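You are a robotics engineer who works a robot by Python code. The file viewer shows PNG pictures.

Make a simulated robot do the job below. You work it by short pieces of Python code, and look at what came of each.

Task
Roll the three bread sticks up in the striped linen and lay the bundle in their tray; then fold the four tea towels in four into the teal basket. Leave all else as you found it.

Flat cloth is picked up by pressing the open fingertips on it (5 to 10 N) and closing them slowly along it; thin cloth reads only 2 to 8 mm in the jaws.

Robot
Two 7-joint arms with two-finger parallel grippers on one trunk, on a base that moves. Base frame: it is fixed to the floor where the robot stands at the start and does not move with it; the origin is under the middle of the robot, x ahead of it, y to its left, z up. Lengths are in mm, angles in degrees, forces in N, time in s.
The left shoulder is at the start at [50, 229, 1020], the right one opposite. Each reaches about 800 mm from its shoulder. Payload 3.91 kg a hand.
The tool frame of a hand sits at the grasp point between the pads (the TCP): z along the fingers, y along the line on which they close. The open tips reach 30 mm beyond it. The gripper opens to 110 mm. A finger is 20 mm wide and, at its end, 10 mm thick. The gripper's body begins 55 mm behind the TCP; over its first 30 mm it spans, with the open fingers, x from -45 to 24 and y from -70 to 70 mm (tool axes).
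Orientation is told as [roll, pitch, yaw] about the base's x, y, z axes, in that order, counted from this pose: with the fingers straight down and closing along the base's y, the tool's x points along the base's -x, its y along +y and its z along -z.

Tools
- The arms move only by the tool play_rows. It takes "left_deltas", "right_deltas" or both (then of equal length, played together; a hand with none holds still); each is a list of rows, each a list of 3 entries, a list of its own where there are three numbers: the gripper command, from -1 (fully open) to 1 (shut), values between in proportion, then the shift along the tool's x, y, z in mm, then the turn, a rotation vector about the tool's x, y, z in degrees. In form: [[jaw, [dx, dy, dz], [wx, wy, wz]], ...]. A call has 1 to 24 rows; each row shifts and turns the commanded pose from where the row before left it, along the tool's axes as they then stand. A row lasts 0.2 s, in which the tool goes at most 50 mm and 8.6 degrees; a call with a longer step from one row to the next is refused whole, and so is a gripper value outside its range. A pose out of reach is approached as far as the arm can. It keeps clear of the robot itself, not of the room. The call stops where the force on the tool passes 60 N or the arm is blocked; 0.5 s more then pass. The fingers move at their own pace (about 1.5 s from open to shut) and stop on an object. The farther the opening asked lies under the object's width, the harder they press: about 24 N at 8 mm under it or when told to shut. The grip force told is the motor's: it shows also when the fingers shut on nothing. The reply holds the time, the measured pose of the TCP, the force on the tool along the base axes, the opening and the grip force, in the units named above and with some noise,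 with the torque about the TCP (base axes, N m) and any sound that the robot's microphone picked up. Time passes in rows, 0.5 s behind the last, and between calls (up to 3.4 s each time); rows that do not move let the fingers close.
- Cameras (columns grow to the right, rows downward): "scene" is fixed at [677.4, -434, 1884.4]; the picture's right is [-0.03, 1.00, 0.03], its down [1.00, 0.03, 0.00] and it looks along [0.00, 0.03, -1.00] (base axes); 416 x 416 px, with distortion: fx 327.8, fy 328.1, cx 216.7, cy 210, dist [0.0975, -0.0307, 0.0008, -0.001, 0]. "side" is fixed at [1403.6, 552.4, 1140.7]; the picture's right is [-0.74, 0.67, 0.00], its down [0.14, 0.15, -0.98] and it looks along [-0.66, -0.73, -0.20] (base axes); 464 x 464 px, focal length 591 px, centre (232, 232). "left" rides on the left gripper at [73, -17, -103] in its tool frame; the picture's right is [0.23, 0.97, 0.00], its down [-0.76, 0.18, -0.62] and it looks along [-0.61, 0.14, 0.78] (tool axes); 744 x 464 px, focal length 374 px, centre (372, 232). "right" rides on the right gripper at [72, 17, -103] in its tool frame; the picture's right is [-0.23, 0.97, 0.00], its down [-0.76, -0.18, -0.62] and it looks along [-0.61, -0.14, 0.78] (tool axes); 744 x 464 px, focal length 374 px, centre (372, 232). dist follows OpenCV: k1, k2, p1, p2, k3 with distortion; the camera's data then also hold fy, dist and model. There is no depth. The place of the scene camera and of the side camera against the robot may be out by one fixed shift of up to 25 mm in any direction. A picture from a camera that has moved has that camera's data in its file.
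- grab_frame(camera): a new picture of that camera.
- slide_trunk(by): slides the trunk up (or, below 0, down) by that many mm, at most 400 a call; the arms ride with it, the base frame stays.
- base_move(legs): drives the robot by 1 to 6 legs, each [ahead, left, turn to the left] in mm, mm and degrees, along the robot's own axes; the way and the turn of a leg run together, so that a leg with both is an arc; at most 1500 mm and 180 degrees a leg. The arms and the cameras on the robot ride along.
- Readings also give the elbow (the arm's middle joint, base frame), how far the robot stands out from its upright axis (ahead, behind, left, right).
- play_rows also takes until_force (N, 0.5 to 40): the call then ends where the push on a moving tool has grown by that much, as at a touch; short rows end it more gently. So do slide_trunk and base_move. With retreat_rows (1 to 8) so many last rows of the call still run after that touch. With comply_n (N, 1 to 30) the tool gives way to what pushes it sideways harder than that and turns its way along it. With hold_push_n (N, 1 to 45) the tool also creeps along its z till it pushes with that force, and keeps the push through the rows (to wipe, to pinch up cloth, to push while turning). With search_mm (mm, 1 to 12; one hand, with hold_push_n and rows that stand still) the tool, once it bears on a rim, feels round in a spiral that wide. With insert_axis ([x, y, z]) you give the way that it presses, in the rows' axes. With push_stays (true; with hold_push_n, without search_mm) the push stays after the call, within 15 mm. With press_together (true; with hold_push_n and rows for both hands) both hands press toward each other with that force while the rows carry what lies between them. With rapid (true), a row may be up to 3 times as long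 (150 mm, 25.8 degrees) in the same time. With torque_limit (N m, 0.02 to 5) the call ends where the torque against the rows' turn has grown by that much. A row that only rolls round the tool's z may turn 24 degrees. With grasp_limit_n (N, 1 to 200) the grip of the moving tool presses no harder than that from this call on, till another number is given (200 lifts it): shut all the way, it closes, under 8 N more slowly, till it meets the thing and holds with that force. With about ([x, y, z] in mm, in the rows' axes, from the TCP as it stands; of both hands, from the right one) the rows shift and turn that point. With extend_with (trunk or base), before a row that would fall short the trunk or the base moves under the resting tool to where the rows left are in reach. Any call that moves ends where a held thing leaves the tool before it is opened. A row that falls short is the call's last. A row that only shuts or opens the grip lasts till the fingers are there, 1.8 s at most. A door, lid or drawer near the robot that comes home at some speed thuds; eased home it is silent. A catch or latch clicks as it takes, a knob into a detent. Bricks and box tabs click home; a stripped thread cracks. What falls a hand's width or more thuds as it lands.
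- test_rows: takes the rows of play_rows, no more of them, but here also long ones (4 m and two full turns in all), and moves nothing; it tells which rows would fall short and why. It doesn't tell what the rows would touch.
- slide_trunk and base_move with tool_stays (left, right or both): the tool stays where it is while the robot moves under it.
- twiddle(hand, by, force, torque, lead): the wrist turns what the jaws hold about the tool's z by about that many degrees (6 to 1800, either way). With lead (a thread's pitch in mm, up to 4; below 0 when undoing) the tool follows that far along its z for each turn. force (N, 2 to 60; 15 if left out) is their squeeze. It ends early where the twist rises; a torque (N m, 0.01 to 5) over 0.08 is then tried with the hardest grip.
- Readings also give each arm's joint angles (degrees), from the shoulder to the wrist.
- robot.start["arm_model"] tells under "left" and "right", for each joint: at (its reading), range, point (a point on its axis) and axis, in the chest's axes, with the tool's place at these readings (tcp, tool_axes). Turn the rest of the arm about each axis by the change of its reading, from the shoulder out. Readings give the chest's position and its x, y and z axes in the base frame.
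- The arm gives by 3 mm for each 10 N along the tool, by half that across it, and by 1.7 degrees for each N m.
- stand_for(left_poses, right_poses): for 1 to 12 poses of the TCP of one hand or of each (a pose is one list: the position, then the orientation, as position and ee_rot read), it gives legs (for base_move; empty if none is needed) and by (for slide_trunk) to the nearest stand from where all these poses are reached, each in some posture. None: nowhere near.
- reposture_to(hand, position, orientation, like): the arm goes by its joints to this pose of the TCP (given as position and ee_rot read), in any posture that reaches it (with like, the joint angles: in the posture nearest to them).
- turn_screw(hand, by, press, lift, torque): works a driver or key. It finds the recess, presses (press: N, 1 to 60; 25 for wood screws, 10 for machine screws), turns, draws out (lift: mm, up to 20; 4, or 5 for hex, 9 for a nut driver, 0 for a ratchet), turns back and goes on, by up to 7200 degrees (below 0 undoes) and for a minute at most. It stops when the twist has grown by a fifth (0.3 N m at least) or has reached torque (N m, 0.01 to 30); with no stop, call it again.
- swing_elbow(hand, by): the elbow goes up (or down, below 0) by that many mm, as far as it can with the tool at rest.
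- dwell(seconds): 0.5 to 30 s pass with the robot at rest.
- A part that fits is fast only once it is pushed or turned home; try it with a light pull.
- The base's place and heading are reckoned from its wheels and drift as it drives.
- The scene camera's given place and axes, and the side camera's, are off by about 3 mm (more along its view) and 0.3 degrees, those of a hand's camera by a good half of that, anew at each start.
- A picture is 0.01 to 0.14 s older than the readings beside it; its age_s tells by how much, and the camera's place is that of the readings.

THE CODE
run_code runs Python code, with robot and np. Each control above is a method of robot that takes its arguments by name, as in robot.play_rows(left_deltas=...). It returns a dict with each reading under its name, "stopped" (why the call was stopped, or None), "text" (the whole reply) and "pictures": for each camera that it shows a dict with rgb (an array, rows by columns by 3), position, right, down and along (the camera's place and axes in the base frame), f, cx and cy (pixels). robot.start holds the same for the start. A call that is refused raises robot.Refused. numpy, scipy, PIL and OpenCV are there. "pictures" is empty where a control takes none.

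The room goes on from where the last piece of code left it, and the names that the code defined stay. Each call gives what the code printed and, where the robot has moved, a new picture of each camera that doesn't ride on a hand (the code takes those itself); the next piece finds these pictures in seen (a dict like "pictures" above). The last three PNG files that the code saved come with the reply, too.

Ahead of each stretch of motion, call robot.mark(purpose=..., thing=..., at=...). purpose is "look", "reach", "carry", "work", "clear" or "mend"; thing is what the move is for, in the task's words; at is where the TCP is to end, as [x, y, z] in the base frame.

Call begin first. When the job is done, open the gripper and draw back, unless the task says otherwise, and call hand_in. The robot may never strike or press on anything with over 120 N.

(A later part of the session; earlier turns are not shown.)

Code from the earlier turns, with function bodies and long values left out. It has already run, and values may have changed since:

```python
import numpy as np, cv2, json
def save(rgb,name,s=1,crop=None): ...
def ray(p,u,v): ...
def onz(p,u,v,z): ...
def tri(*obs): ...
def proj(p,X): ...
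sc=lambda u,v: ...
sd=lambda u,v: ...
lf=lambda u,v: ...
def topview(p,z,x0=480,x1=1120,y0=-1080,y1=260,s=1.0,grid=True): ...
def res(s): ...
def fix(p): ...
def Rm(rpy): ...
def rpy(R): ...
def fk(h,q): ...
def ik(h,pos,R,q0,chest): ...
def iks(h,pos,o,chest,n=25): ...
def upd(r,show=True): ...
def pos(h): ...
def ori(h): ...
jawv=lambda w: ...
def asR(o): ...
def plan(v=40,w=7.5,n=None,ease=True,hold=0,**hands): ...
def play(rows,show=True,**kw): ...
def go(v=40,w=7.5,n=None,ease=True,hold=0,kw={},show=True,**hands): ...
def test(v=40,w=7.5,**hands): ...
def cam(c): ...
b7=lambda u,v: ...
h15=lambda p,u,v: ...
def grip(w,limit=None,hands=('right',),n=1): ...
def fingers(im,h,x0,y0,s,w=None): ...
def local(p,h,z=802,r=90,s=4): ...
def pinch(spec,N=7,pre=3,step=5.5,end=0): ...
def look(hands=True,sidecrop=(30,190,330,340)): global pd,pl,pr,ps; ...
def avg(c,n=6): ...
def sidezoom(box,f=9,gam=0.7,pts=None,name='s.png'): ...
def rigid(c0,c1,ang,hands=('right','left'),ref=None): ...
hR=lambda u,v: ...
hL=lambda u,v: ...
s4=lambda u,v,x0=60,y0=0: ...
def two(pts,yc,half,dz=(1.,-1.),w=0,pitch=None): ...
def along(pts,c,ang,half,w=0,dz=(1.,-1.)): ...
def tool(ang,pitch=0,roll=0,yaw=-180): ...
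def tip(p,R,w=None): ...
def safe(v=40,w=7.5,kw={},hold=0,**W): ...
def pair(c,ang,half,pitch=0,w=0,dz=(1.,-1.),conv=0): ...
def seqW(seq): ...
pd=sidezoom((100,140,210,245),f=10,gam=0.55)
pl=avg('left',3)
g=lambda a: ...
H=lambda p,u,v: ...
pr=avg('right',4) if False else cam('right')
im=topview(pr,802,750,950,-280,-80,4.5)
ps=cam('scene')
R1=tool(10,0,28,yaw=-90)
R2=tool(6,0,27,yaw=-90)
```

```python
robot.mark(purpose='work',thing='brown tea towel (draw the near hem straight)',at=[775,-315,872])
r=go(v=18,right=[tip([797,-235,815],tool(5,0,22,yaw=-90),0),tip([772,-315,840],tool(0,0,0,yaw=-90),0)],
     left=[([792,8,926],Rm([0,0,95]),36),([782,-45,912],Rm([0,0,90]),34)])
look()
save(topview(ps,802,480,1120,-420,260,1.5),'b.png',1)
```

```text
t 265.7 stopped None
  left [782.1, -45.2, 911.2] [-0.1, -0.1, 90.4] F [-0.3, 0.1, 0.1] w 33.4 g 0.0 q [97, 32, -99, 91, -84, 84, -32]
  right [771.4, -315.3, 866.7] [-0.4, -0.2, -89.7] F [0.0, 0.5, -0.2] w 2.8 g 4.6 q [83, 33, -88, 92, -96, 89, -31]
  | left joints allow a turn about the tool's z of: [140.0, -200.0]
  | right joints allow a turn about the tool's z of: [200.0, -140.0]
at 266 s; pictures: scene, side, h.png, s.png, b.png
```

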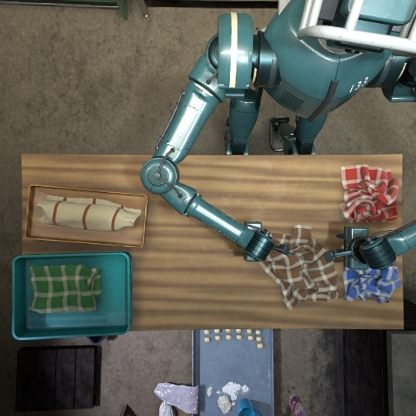

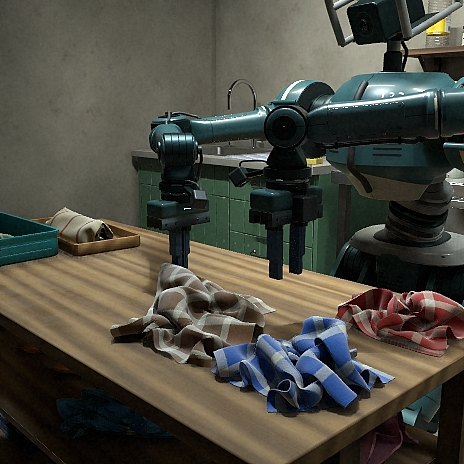

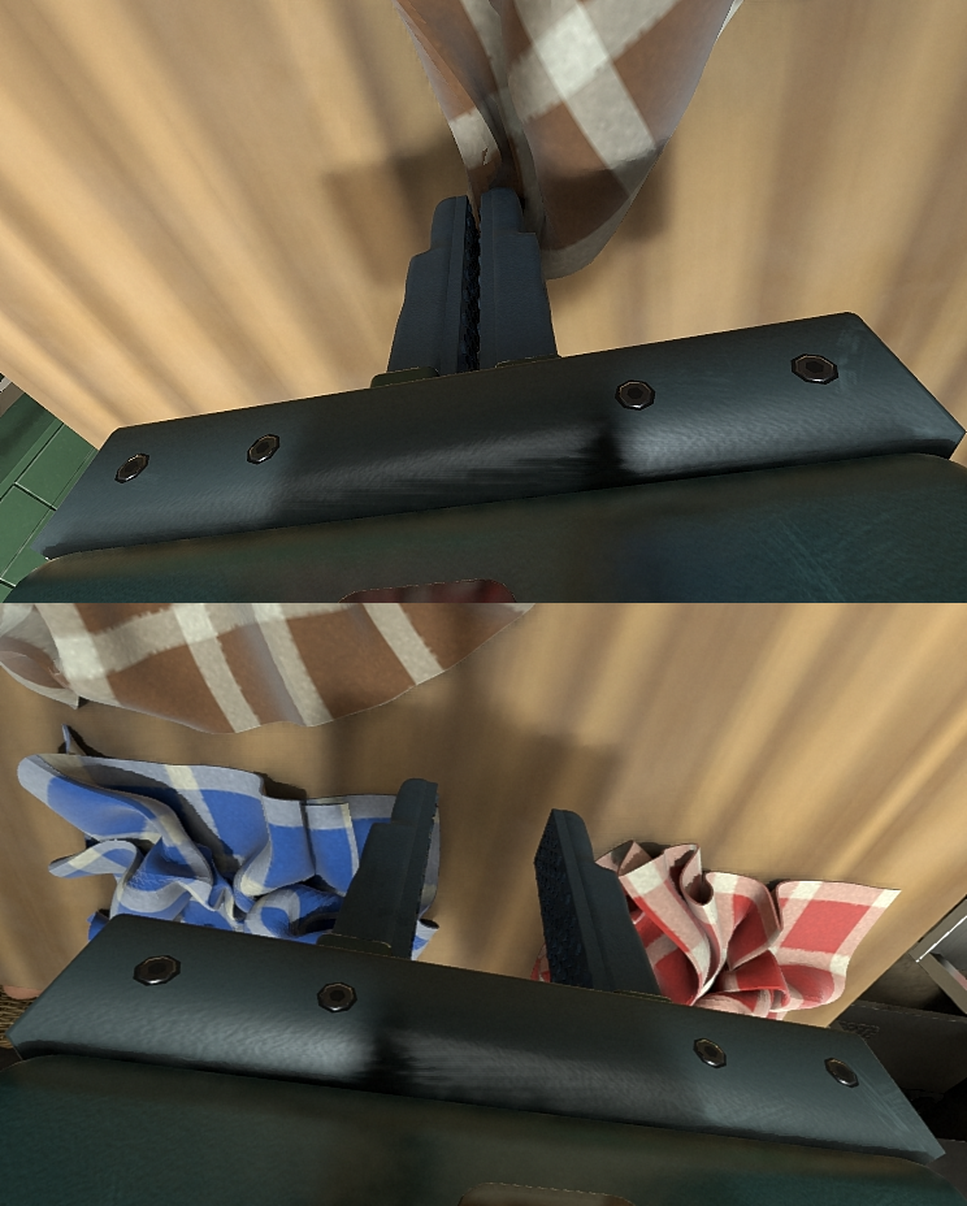

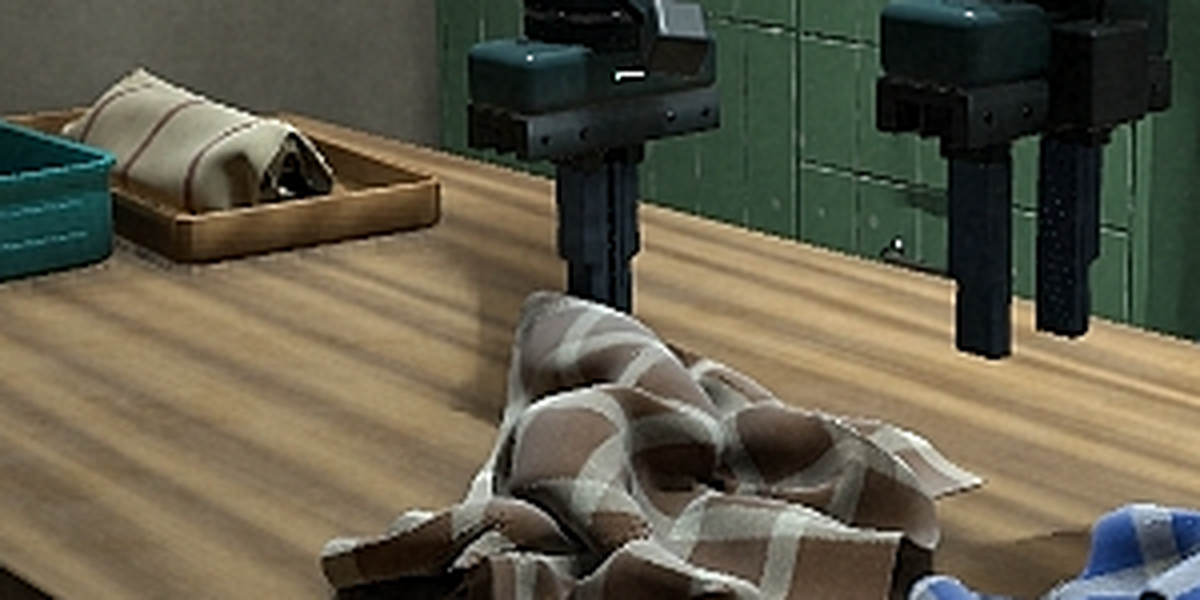

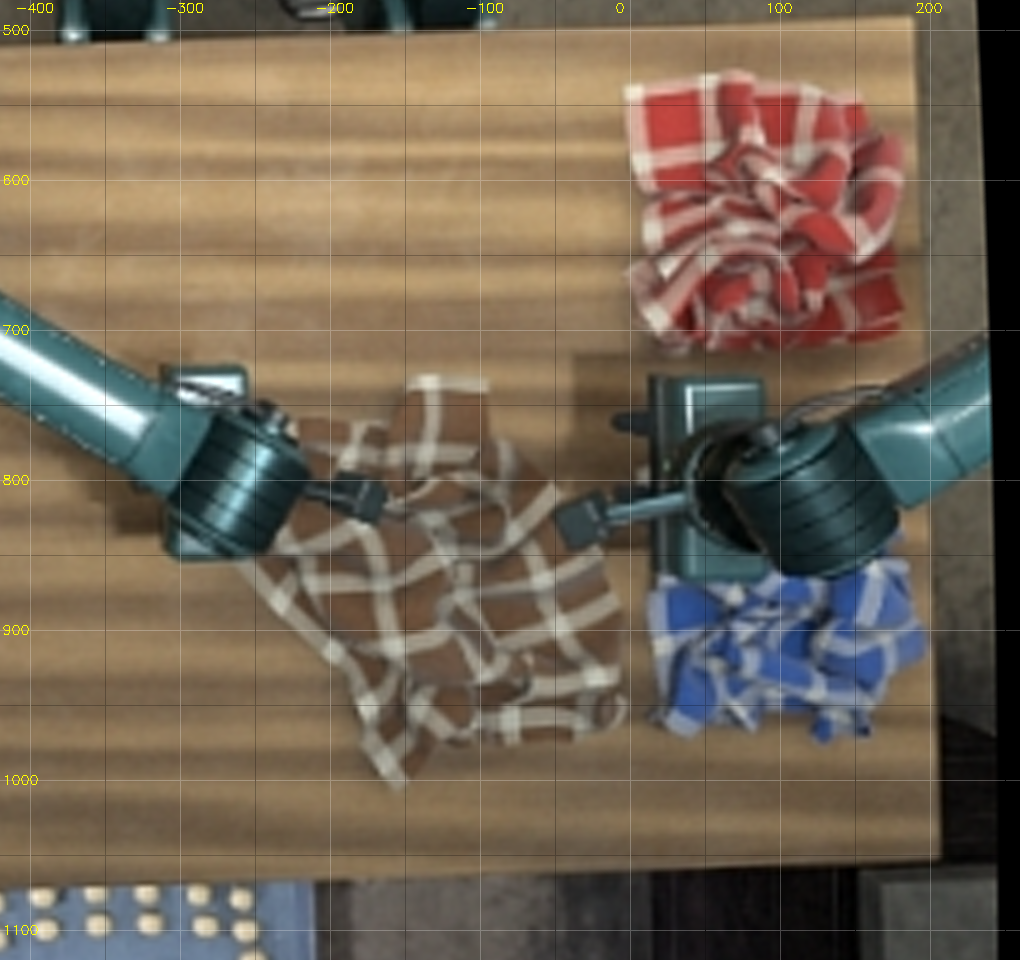

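```python
robot.mark(purpose='reach',thing='brown tea towel, second near corner',at=[752,-122,872])
r=safe(v=20,right=[tip([772,-318,836],tool(0,0,16,yaw=-90),0)],
     left=[([750,-124,878],Rm([0,0,90]),33)])
look()
save(local(pl,'left',803,r=90,s=4.5),'a.png',1)
```

```text
t 267.5 stopped None
  left [750.3, -123.8, 878.2] [0.0, -0.1, 90.0] F [-0.2, 0.2, 0.0] w 33.4 g 0.0 q [94, 22, -101, 92, -86, 80, -20]
  right [772.0, -326.6, 864.0] [-0.2, 16.1, -90.0] F [0.4, 0.0, -0.1] w 2.8 g 5.2 q [77, 42, -82, 94, -89, 78, -39]
  | left joints allow a turn about the tool's z of: [150.0, -190.0]
  | right joints allow a turn about the tool's z of: [210.0, -130.0]
at 267 s; pictures: scene, side, h.png, s.png, a.png
```

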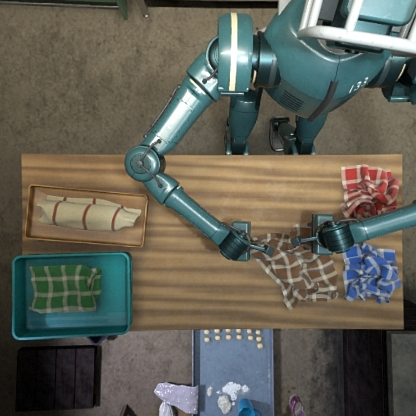

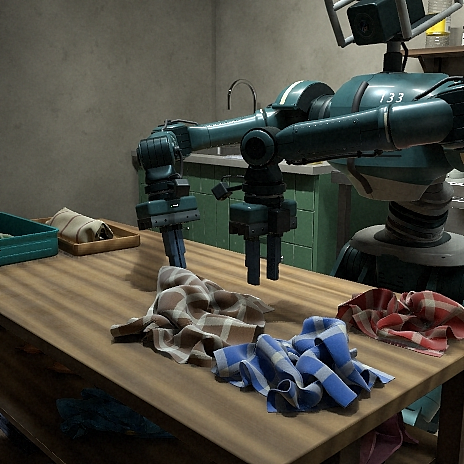

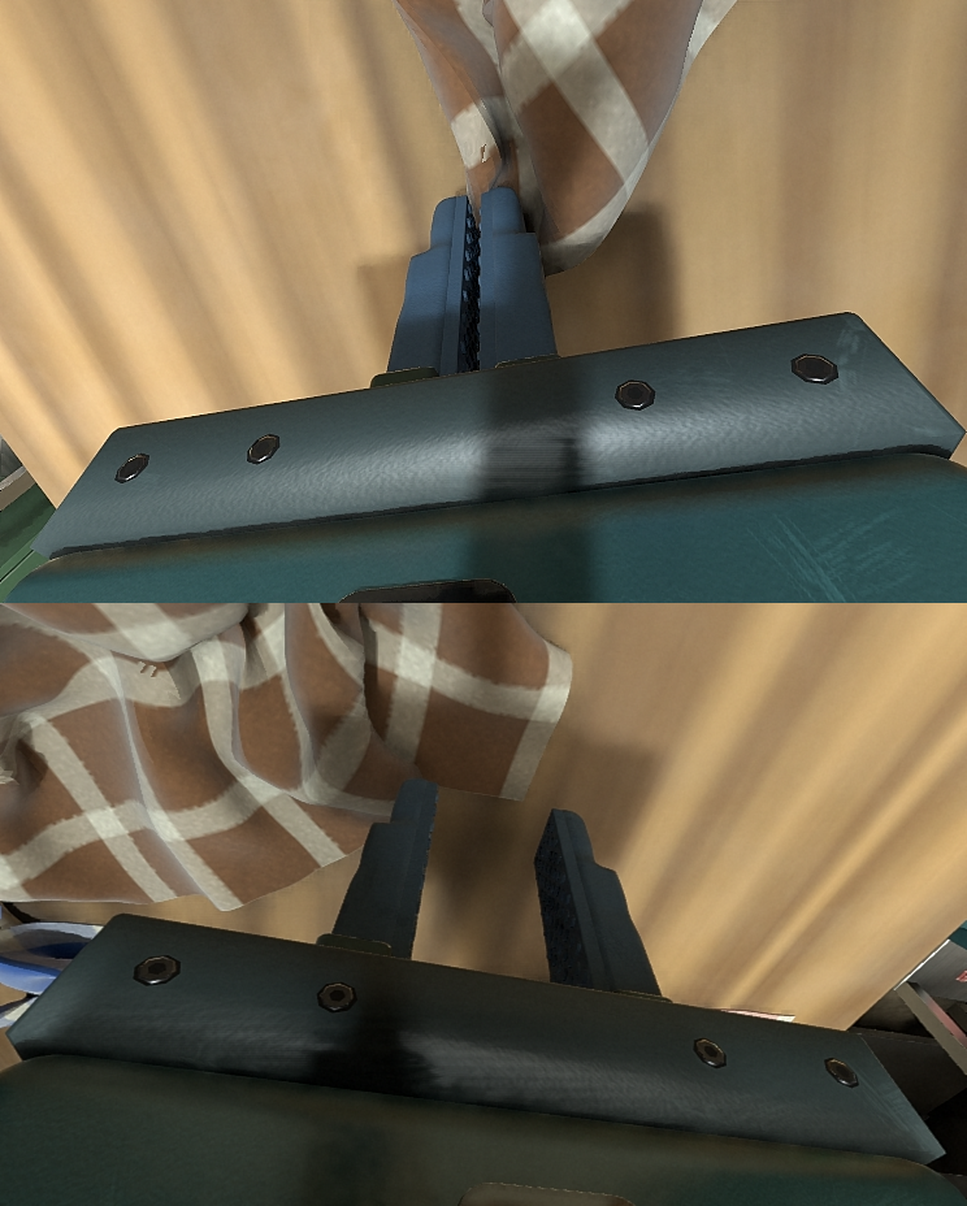

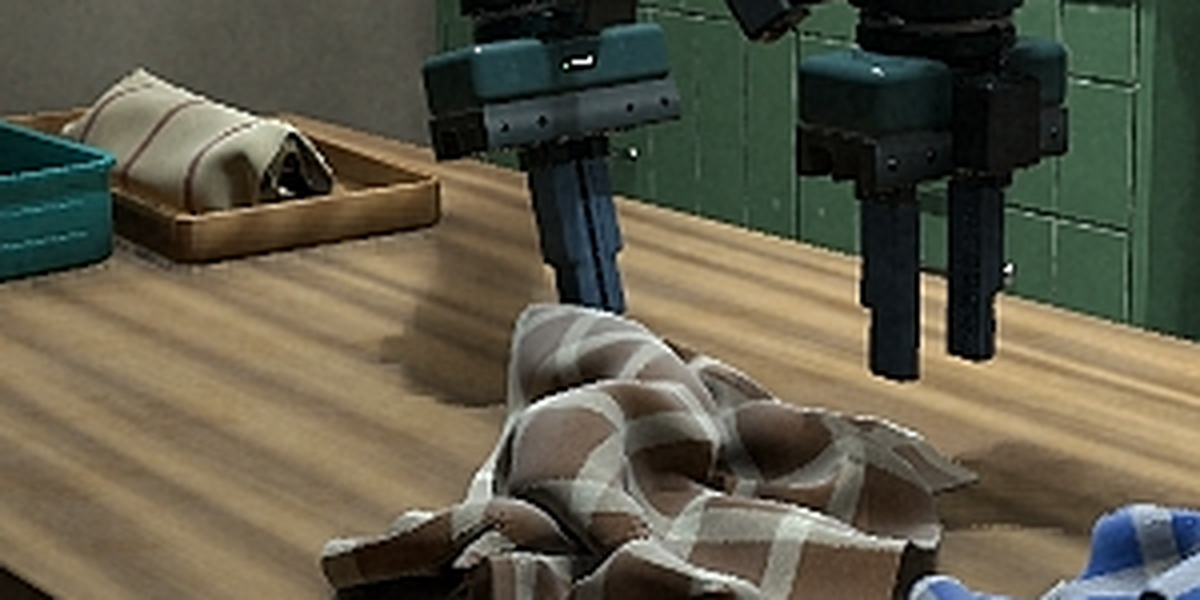

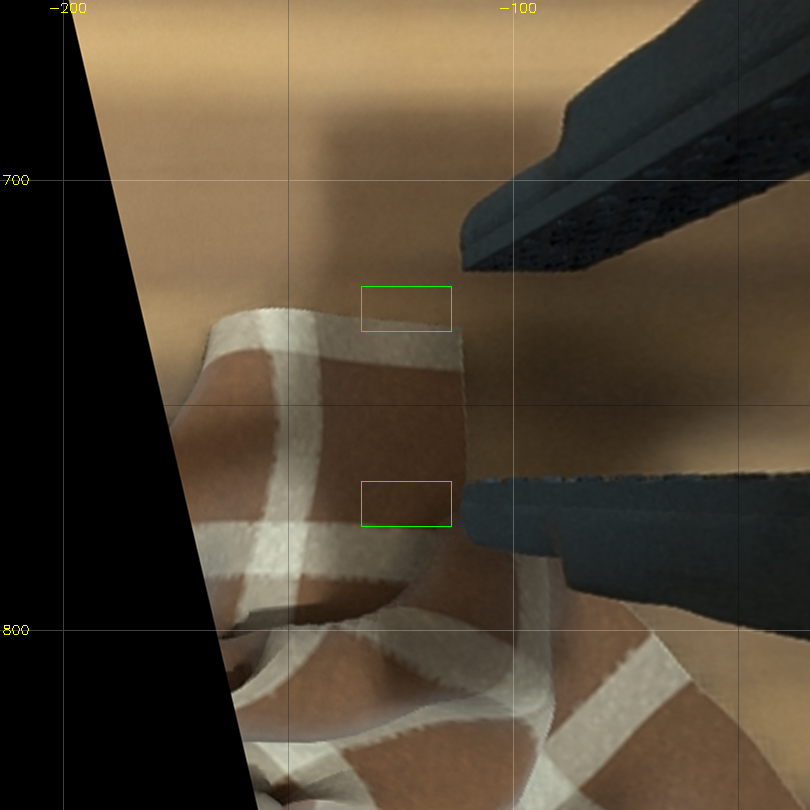

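```python
robot.mark(purpose='reach',thing='brown tea towel, second near corner (pinch)',at=[752,-130,831])
r=go(v=14,left=[([747,-129,850],Rm([0,0,92]),31),([752,-130,833.5],Rm([0,0,92]),31)])
look(sidecrop=None)
```

```text
t 269.0 stopped None
  left [751.0, -129.3, 833.2] [0.1, 0.3, 91.6] F [0.0, 0.3, 0.0] w 30.4 g 0.1 q [90, 21, -104, 90, -90, 76, -19]
  right [772.1, -326.6, 864.0] [-0.1, 16.0, -90.0] F [0.4, 0.0, -0.1] w 2.8 g 5.5 q [77, 42, -82, 94, -89, 78, -39]
  | left joints allow a turn about the tool's z of: [150.0, -190.0]
at 269 s; pictures: scene, side, h.png
```

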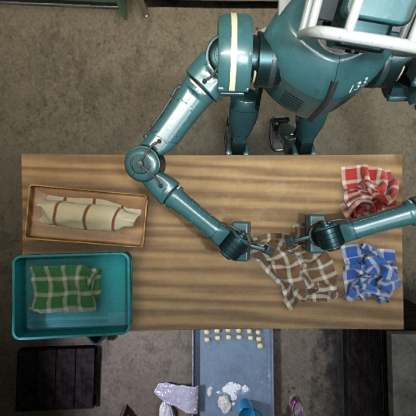

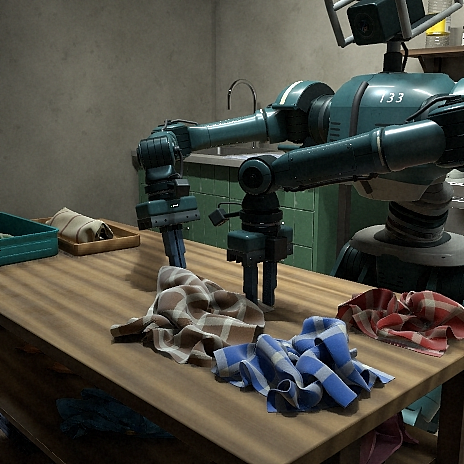

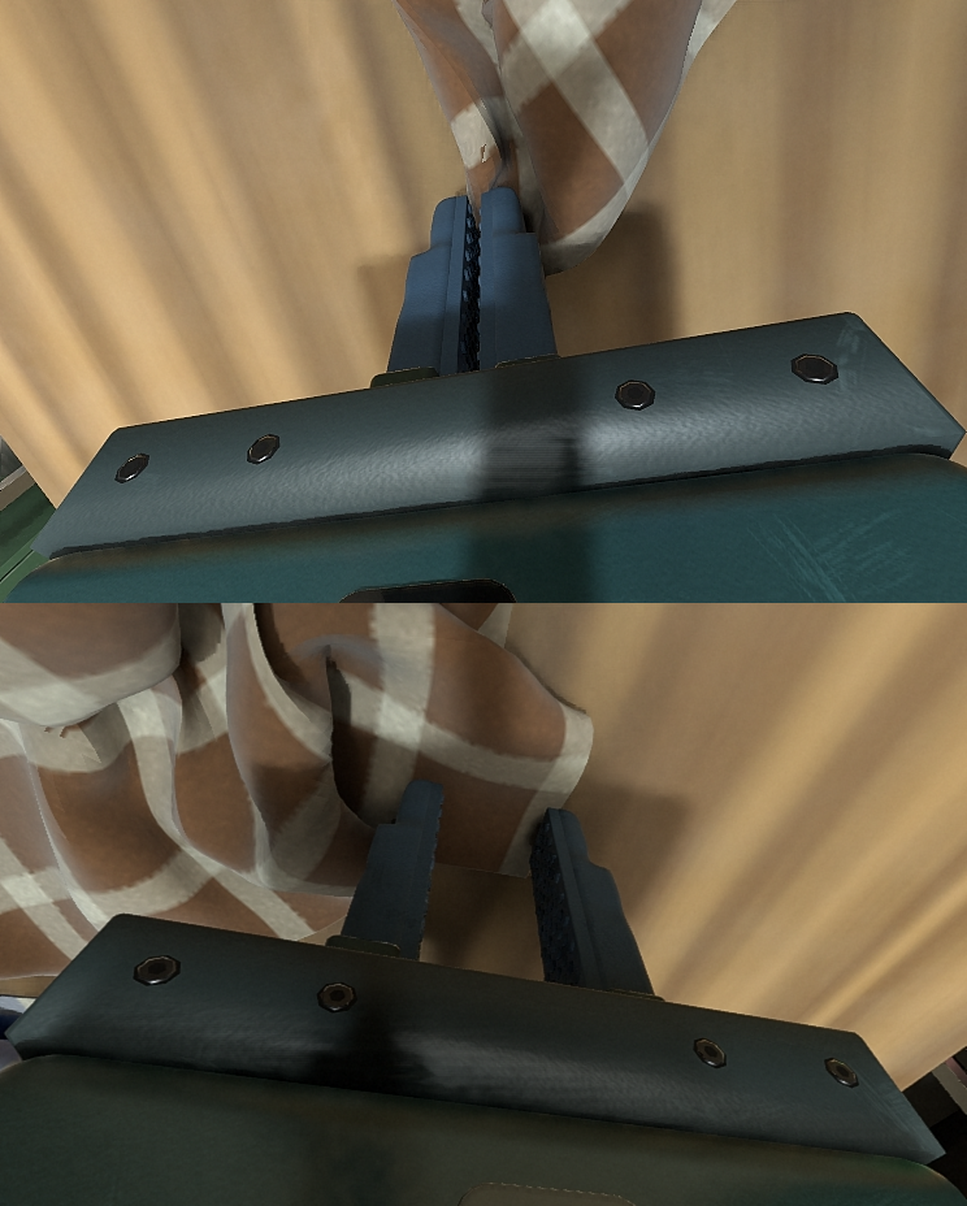

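```python
r=pinch(dict(left=[-4,0,0]),N=7,pre=4)
look(sidecrop=None)
```

```text
t 272.2 stopped None
  left [747.6, -130.4, 830.4] [-0.2, 0.4, 91.6] F [1.7, -0.4, 6.2] w 8.1 g 19.3 q [90, 21, -104, 91, -91, 76, -18]
  right [771.9, -326.7, 864.0] [-0.1, 16.0, -90.0] F [0.4, 0.0, 0.0] w 2.8 g 4.9 q [77, 42, -82, 94, -89, 78, -39]
  | left joints allow a turn about the tool's z of: [150.0, -190.0]
at 272 s; pictures: scene, side, h.png
```

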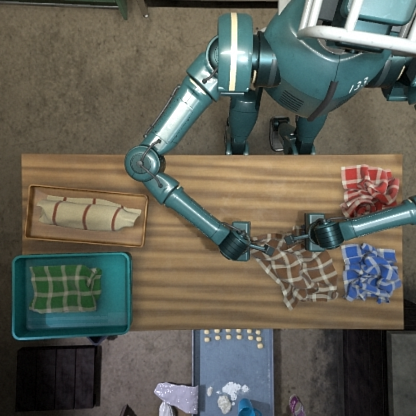

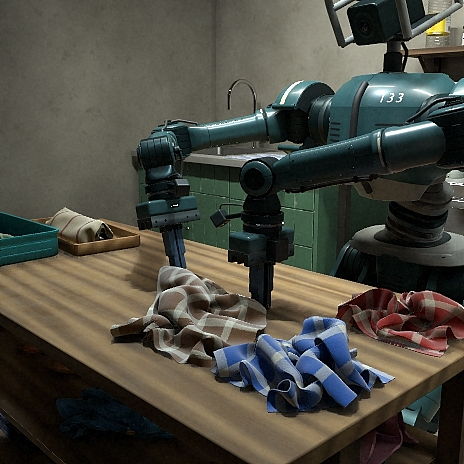

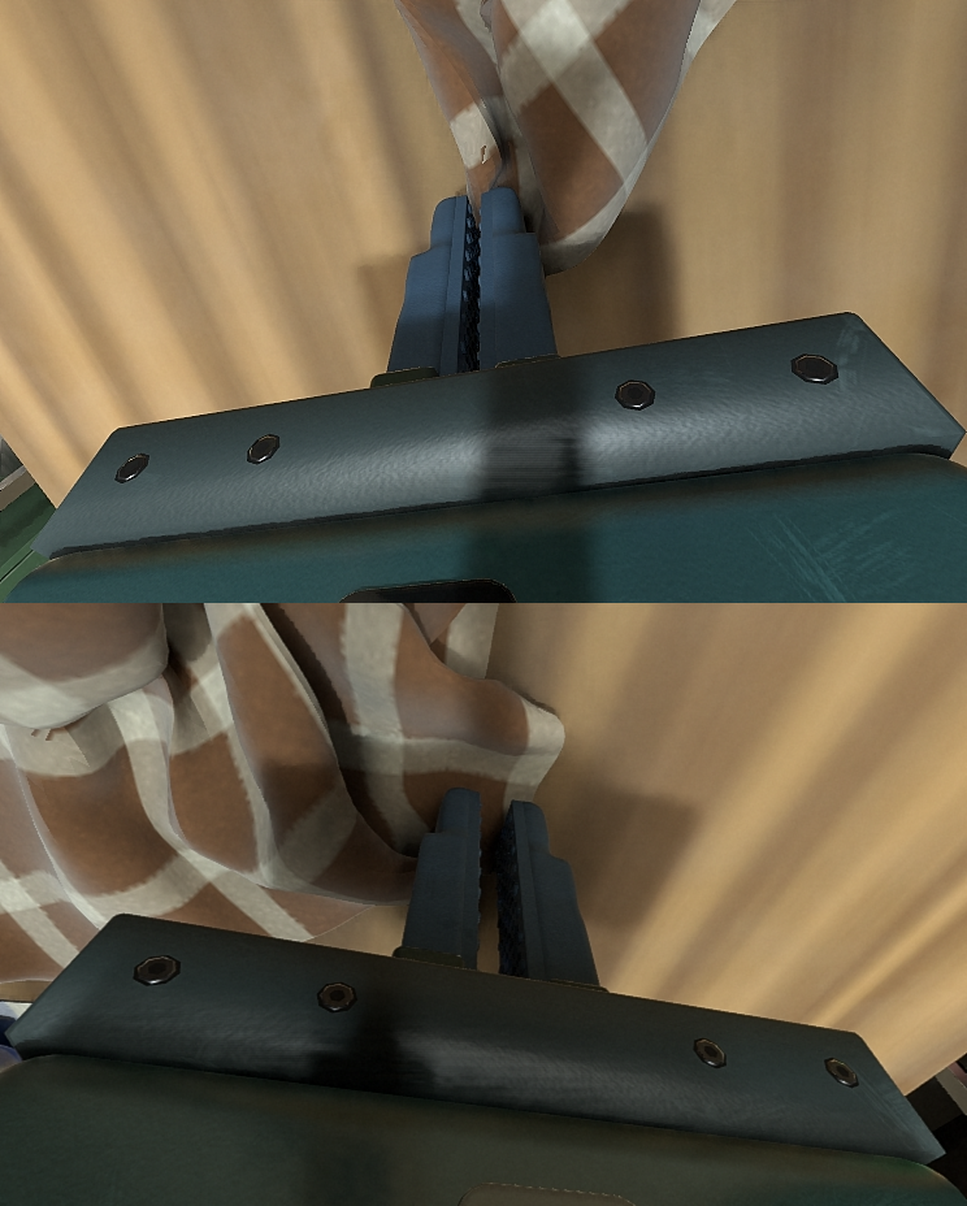

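```python
robot.mark(purpose='work',thing='brown tea towel (lift and spread by two corners)',at=[590,-321,1215])
yc=-205
A=two([(745,880)],-218,106);B=two([(690,1010)],-210,114);C=two([(625,1135),(590,1185)],yc,118)
W={h:A[h]+B[h]+C[h] for h in A}
r=safe(v=24,**W)
look(sidecrop=None)
save(pd['rgb'],'s.png',2.5,(100,40,440,400))
```

```text
t 276.8 stopped None
  left [592.1, -89.1, 1211.8] [0.2, -0.2, 90.0] F [-0.1, 0.2, -0.6] w 2.6 g 5.6 q [137, 30, -87, 101, -44, 107, -11]
  right [590.4, -323.6, 1216.6] [0.0, 0.3, -90.0] F [-0.2, 0.0, -0.5] w 2.8 g 5.3 q [140, 38, -90, 104, -43, 109, -16]
  | left joints allow a turn about the tool's z of: [170.0, -210.0]
  | right joints allow a turn about the tool's z of: [210.0, -160.0]
at 277 s; pictures: scene, side, h.png, s.png
```

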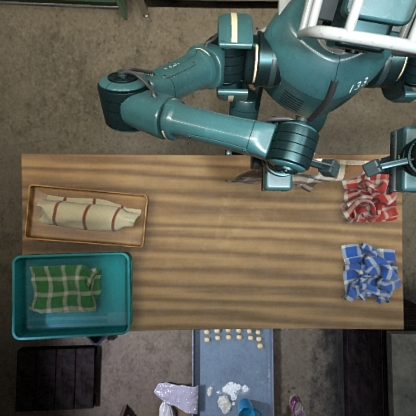

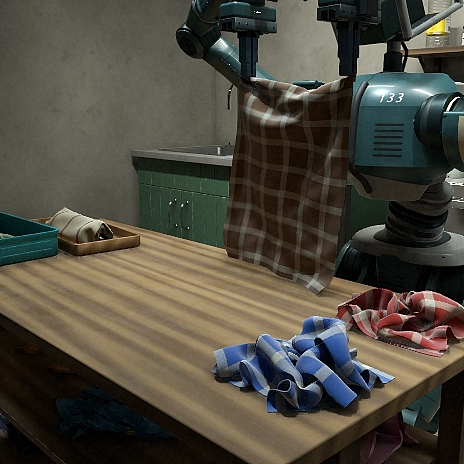

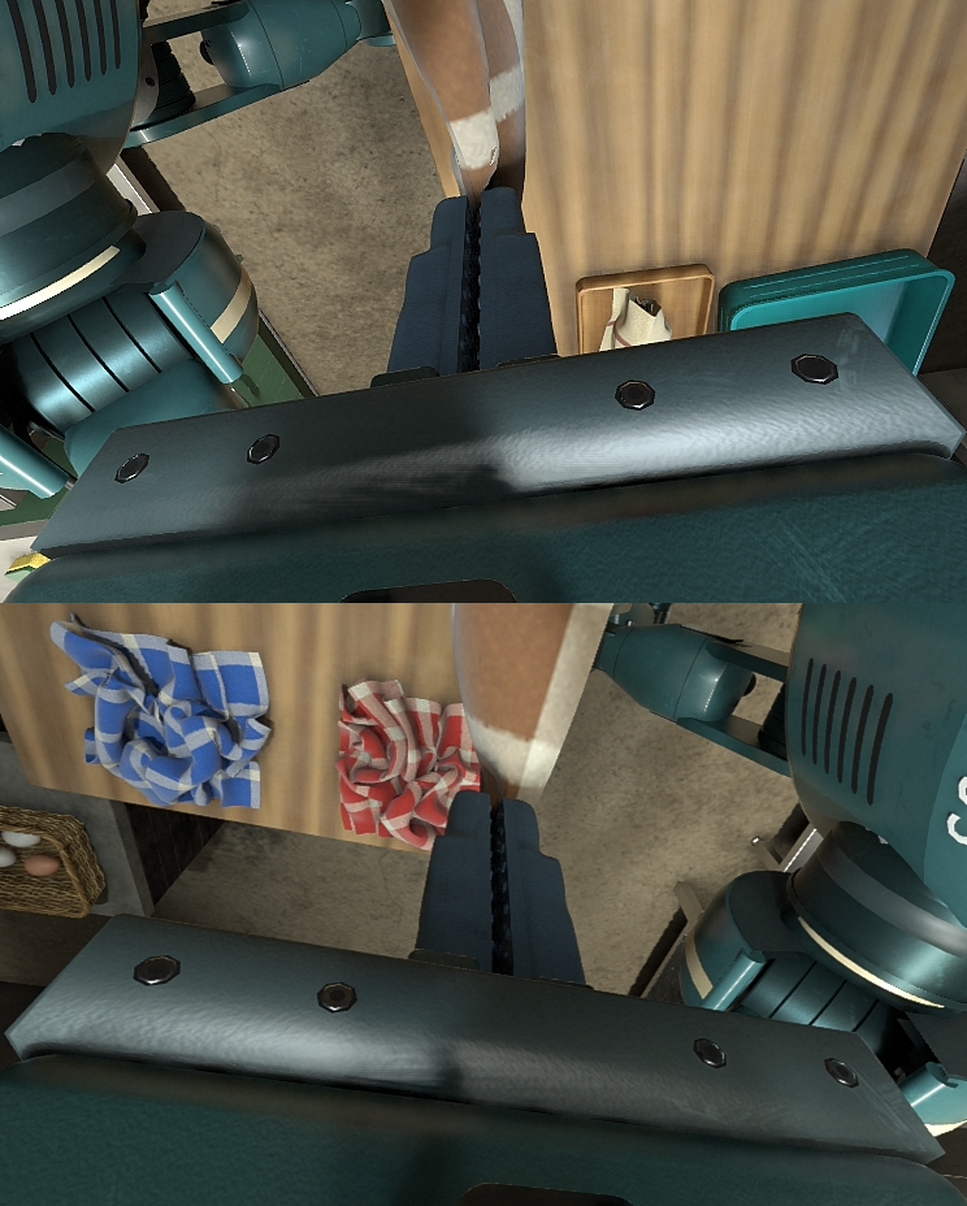

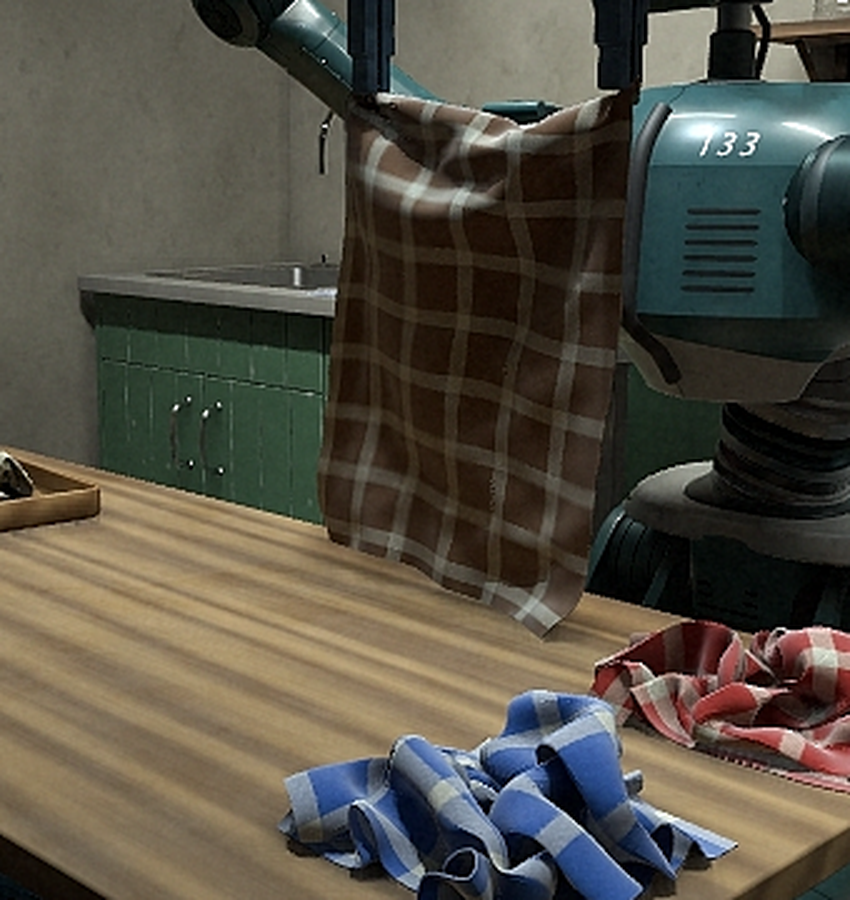

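```python
r=safe(v=10,**two([(578,1207)],yc,123))
look(hands=False,sidecrop=None)
save(pd['rgb'],'s.png',2.5,(100,40,440,400))
```

```text
t 280.0 stopped None
  left [578.3, -81.4, 1236.3] [0.2, -0.1, 89.9] F [-0.2, -0.4, -0.2] w 2.6 g 5.8 q [142, 31, -89, 99, -39, 108, -13]
  right [577.4, -327.7, 1238.3] [0.0, -0.1, -90.1] F [0.1, 0.6, -0.4] w 2.8 g 5.8 q [145, 38, -92, 101, -39, 110, -18]
  | left joints allow a turn about the tool's z of: [160.0, -200.0]
  | right joints allow a turn about the tool's z of: [200.0, -160.0]
at 280 s; pictures: scene, side, s.png
```

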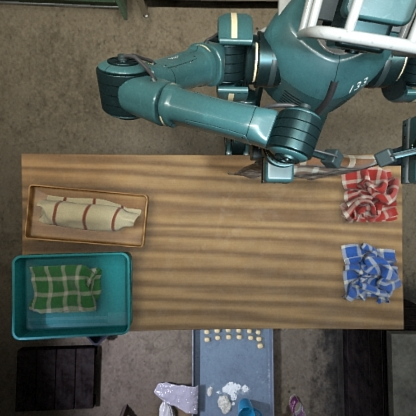

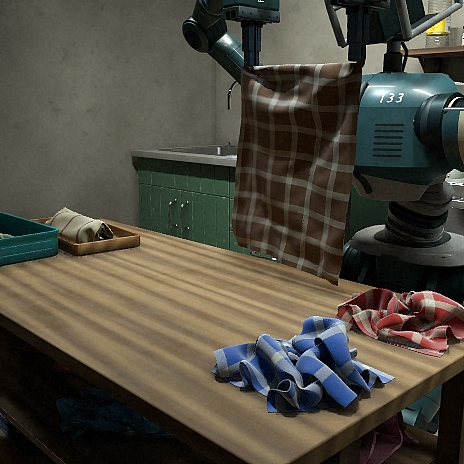

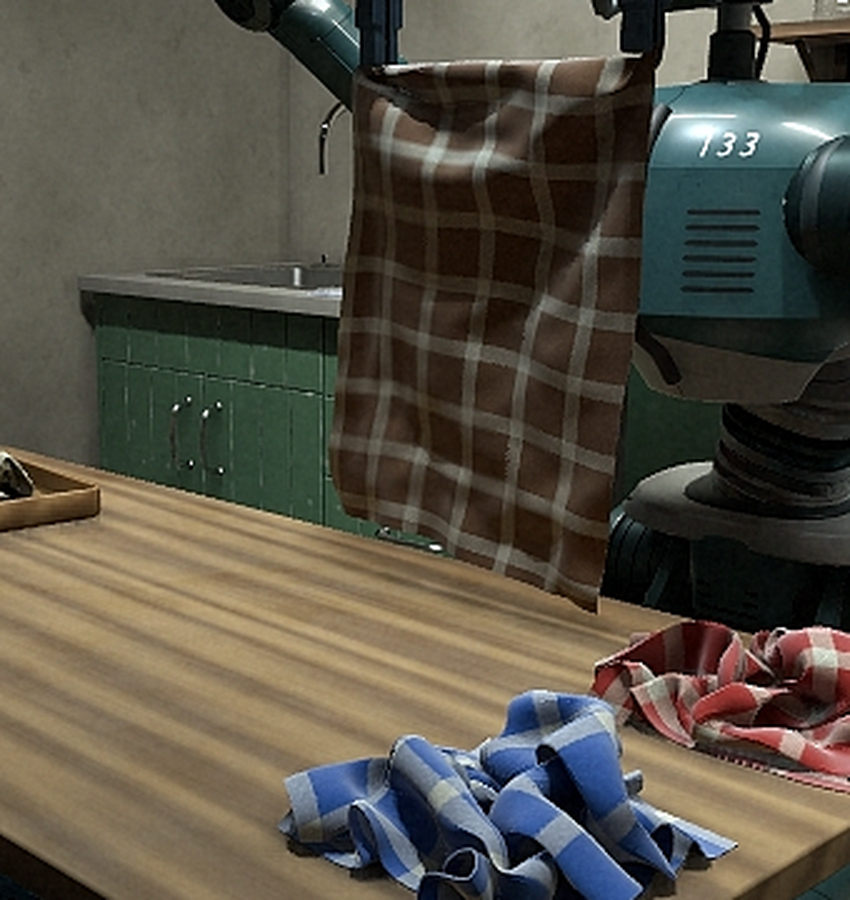

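```python
def onx(p,u,v,x):
    o,d=ray(p,u,v); return o+d*(x-o[0])/d[0]
pd=cam('side');ps=cam('scene')
for uv in [(345,515),(597,610),(375,70),(640,55),(450,555),(332,460)]:
    print(uv,[onx(pd,100+uv[0]/2.5,40+uv[1]/2.5,x).round(0) for x in (560,578)])
save(ps['rgb'],'a.png',5,(200,120,410,220))
save(pd['rgb'],'s.png',6,(215,200,365,300))
```

```text
(345, 515) [array([ 560., -373.,  832.]), array([ 578., -354.,  839.])]
(597, 610) [array([560., -97., 808.]), array([578., -83., 815.])]
(375, 70) [array([ 560., -339., 1207.]), array([ 578., -320., 1205.])]
(640, 55) [array([ 560.,  -79., 1204.]), array([ 578.,  -66., 1202.])]
(450, 555) [array([ 560., -247.,  821.]), array([ 578., -230.,  827.])]
(332, 460) [array([ 560., -390.,  879.]), array([ 578., -370.,  884.])]
at 283 s; pictures: a.png, s.png
```

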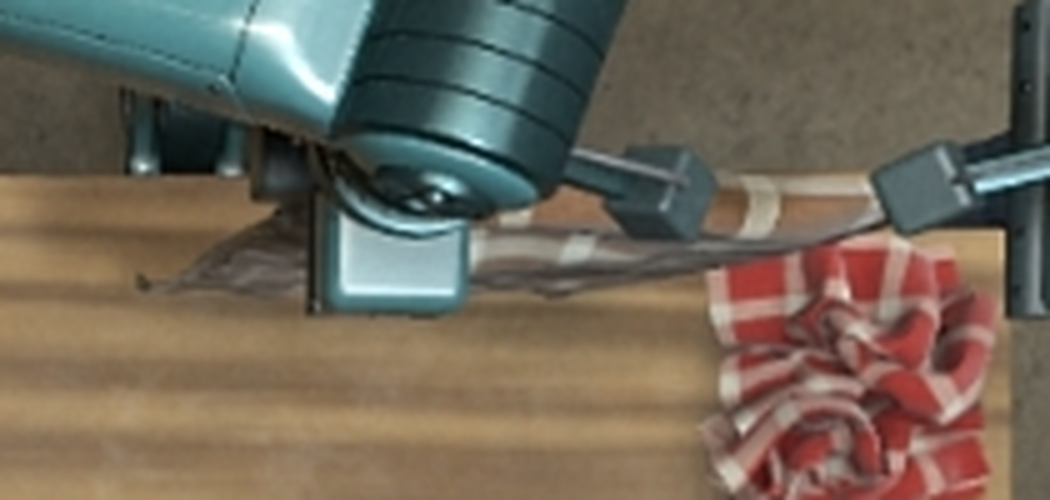

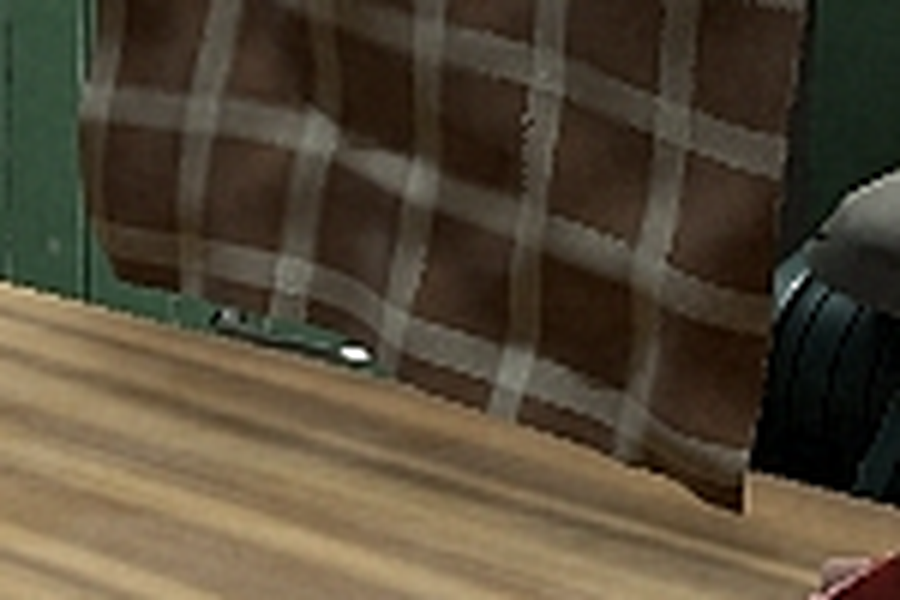

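```python
robot.mark(purpose='work',thing='brown tea towel (lay its lower half flat)',at=[790,-327,1020])
dzb=(-8.,8.)
r=safe(v=20,**two([(588,1192),(610,1177),(655,1143),(792,998)],yc,122.5,dz=dzb))
look(sidecrop=(100,120,400,340))
save(topview(ps,802,480,1000,-460,100,1.7),'b.png',1)
```

```text
t 286.7 stopped None
  left [792.7, -82.2, 1034.7] [0.1, -0.3, 90.1] F [-0.2, -1.0, 0.0] w 2.6 g 5.6 q [114, 23, -104, 80, -68, 90, -36]
  right [792.0, -328.3, 1018.6] [0.0, 0.1, -90.0] F [-0.1, 0.4, -0.1] w 2.8 g 4.8 q [114, 30, -107, 84, -69, 88, -39]
  | left joints allow a turn about the tool's z of: [140.0, -220.0]
  | right joints allow a turn about the tool's z of: [220.0, -130.0]
at 287 s; pictures: scene, side, h.png, s.png, b.png
```

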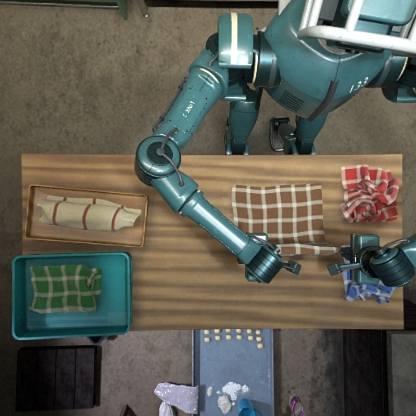

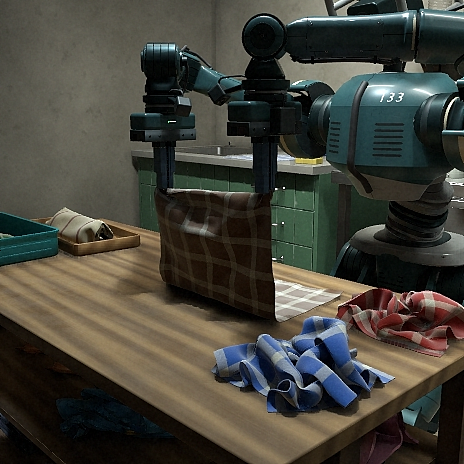

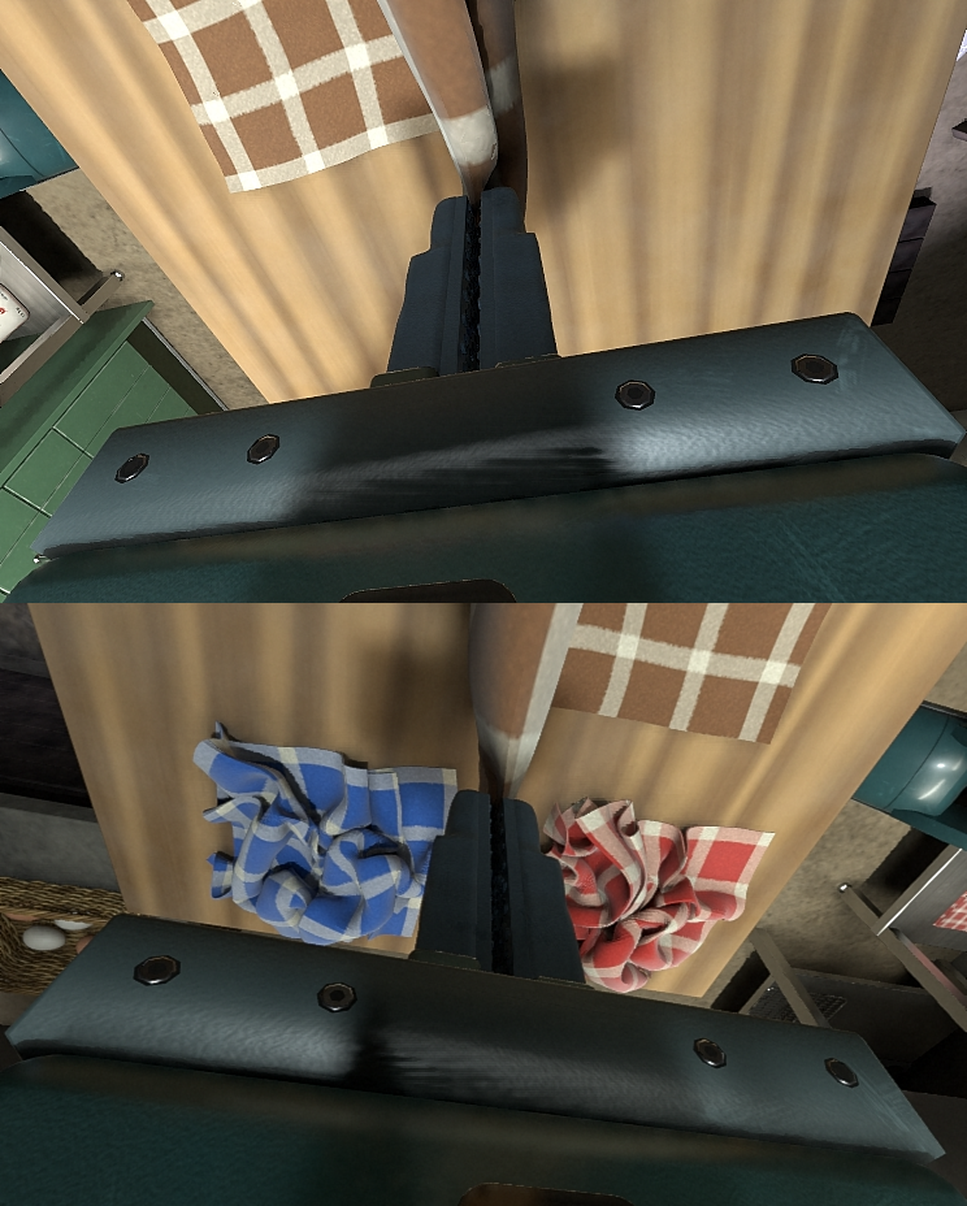

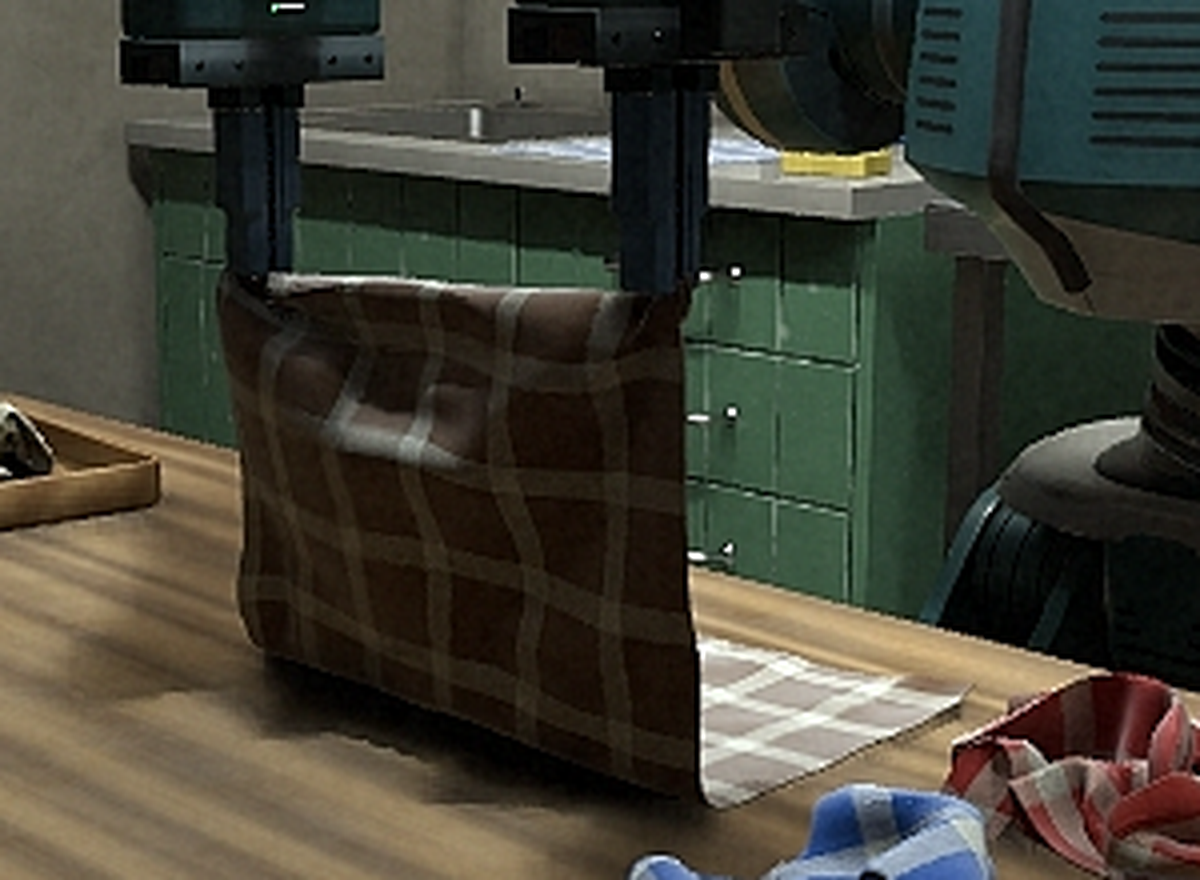

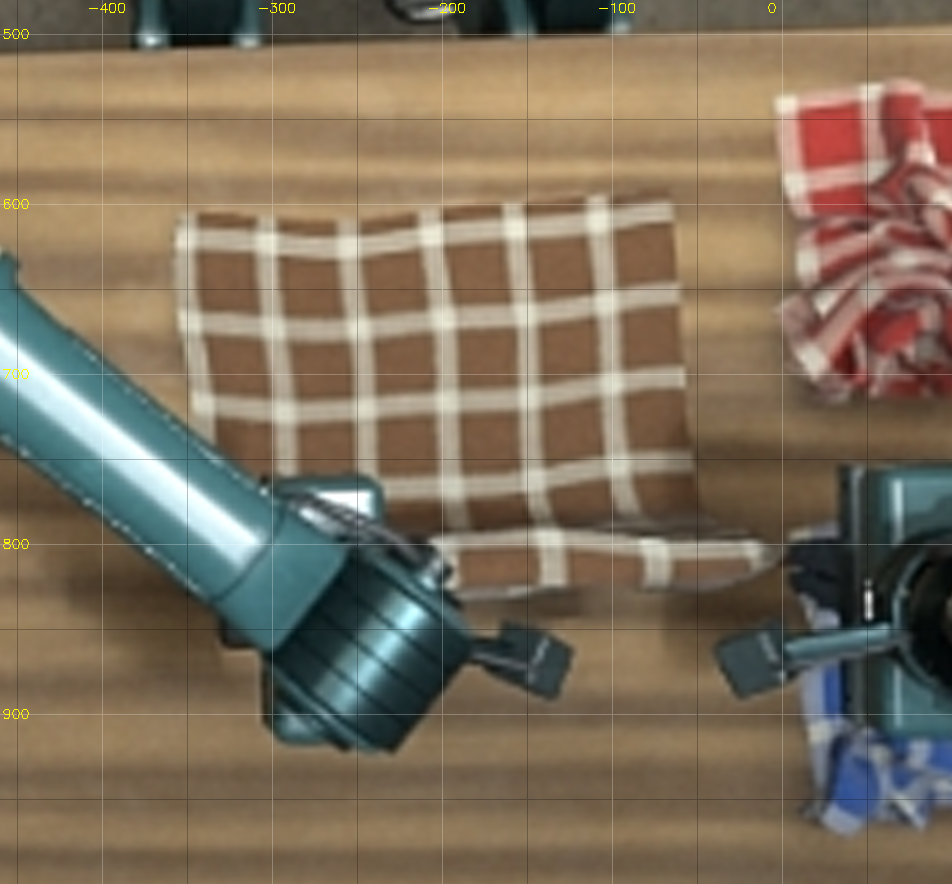

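```python
cr=onz(*hR(230,193),802);cl=onz(*hL(770,743),802)
er=onz(*hR(435,132),802);el=onz(*hL(552,707),802)
print(cr.round(1),cl.round(1),er.round(1),el.round(1))
hm=(cr+cl)/2;print(hm,np.degrees(np.arctan2(-(cl-cr)[0],(cl-cr)[1])),np.linalg.norm(cl-cr))
print([np.degrees(np.arctan2((e-c)[1],(e-c)[0])) for e,c in((er,cr),(el,cl))])
```

```text
[ 598.1 -365.8  802. ] [586.9 -79.5 802. ] [ 753.2 -357.2  802. ] [743.2 -67.6 802. ]
[ 592.51839836 -222.6634796   802.        ] 2.2370148409769115 286.5262243893971
[np.float64(3.1675165828266487), np.float64(4.356985759861351)]
at 287 s; pictures: none, as the robot has not moved
```

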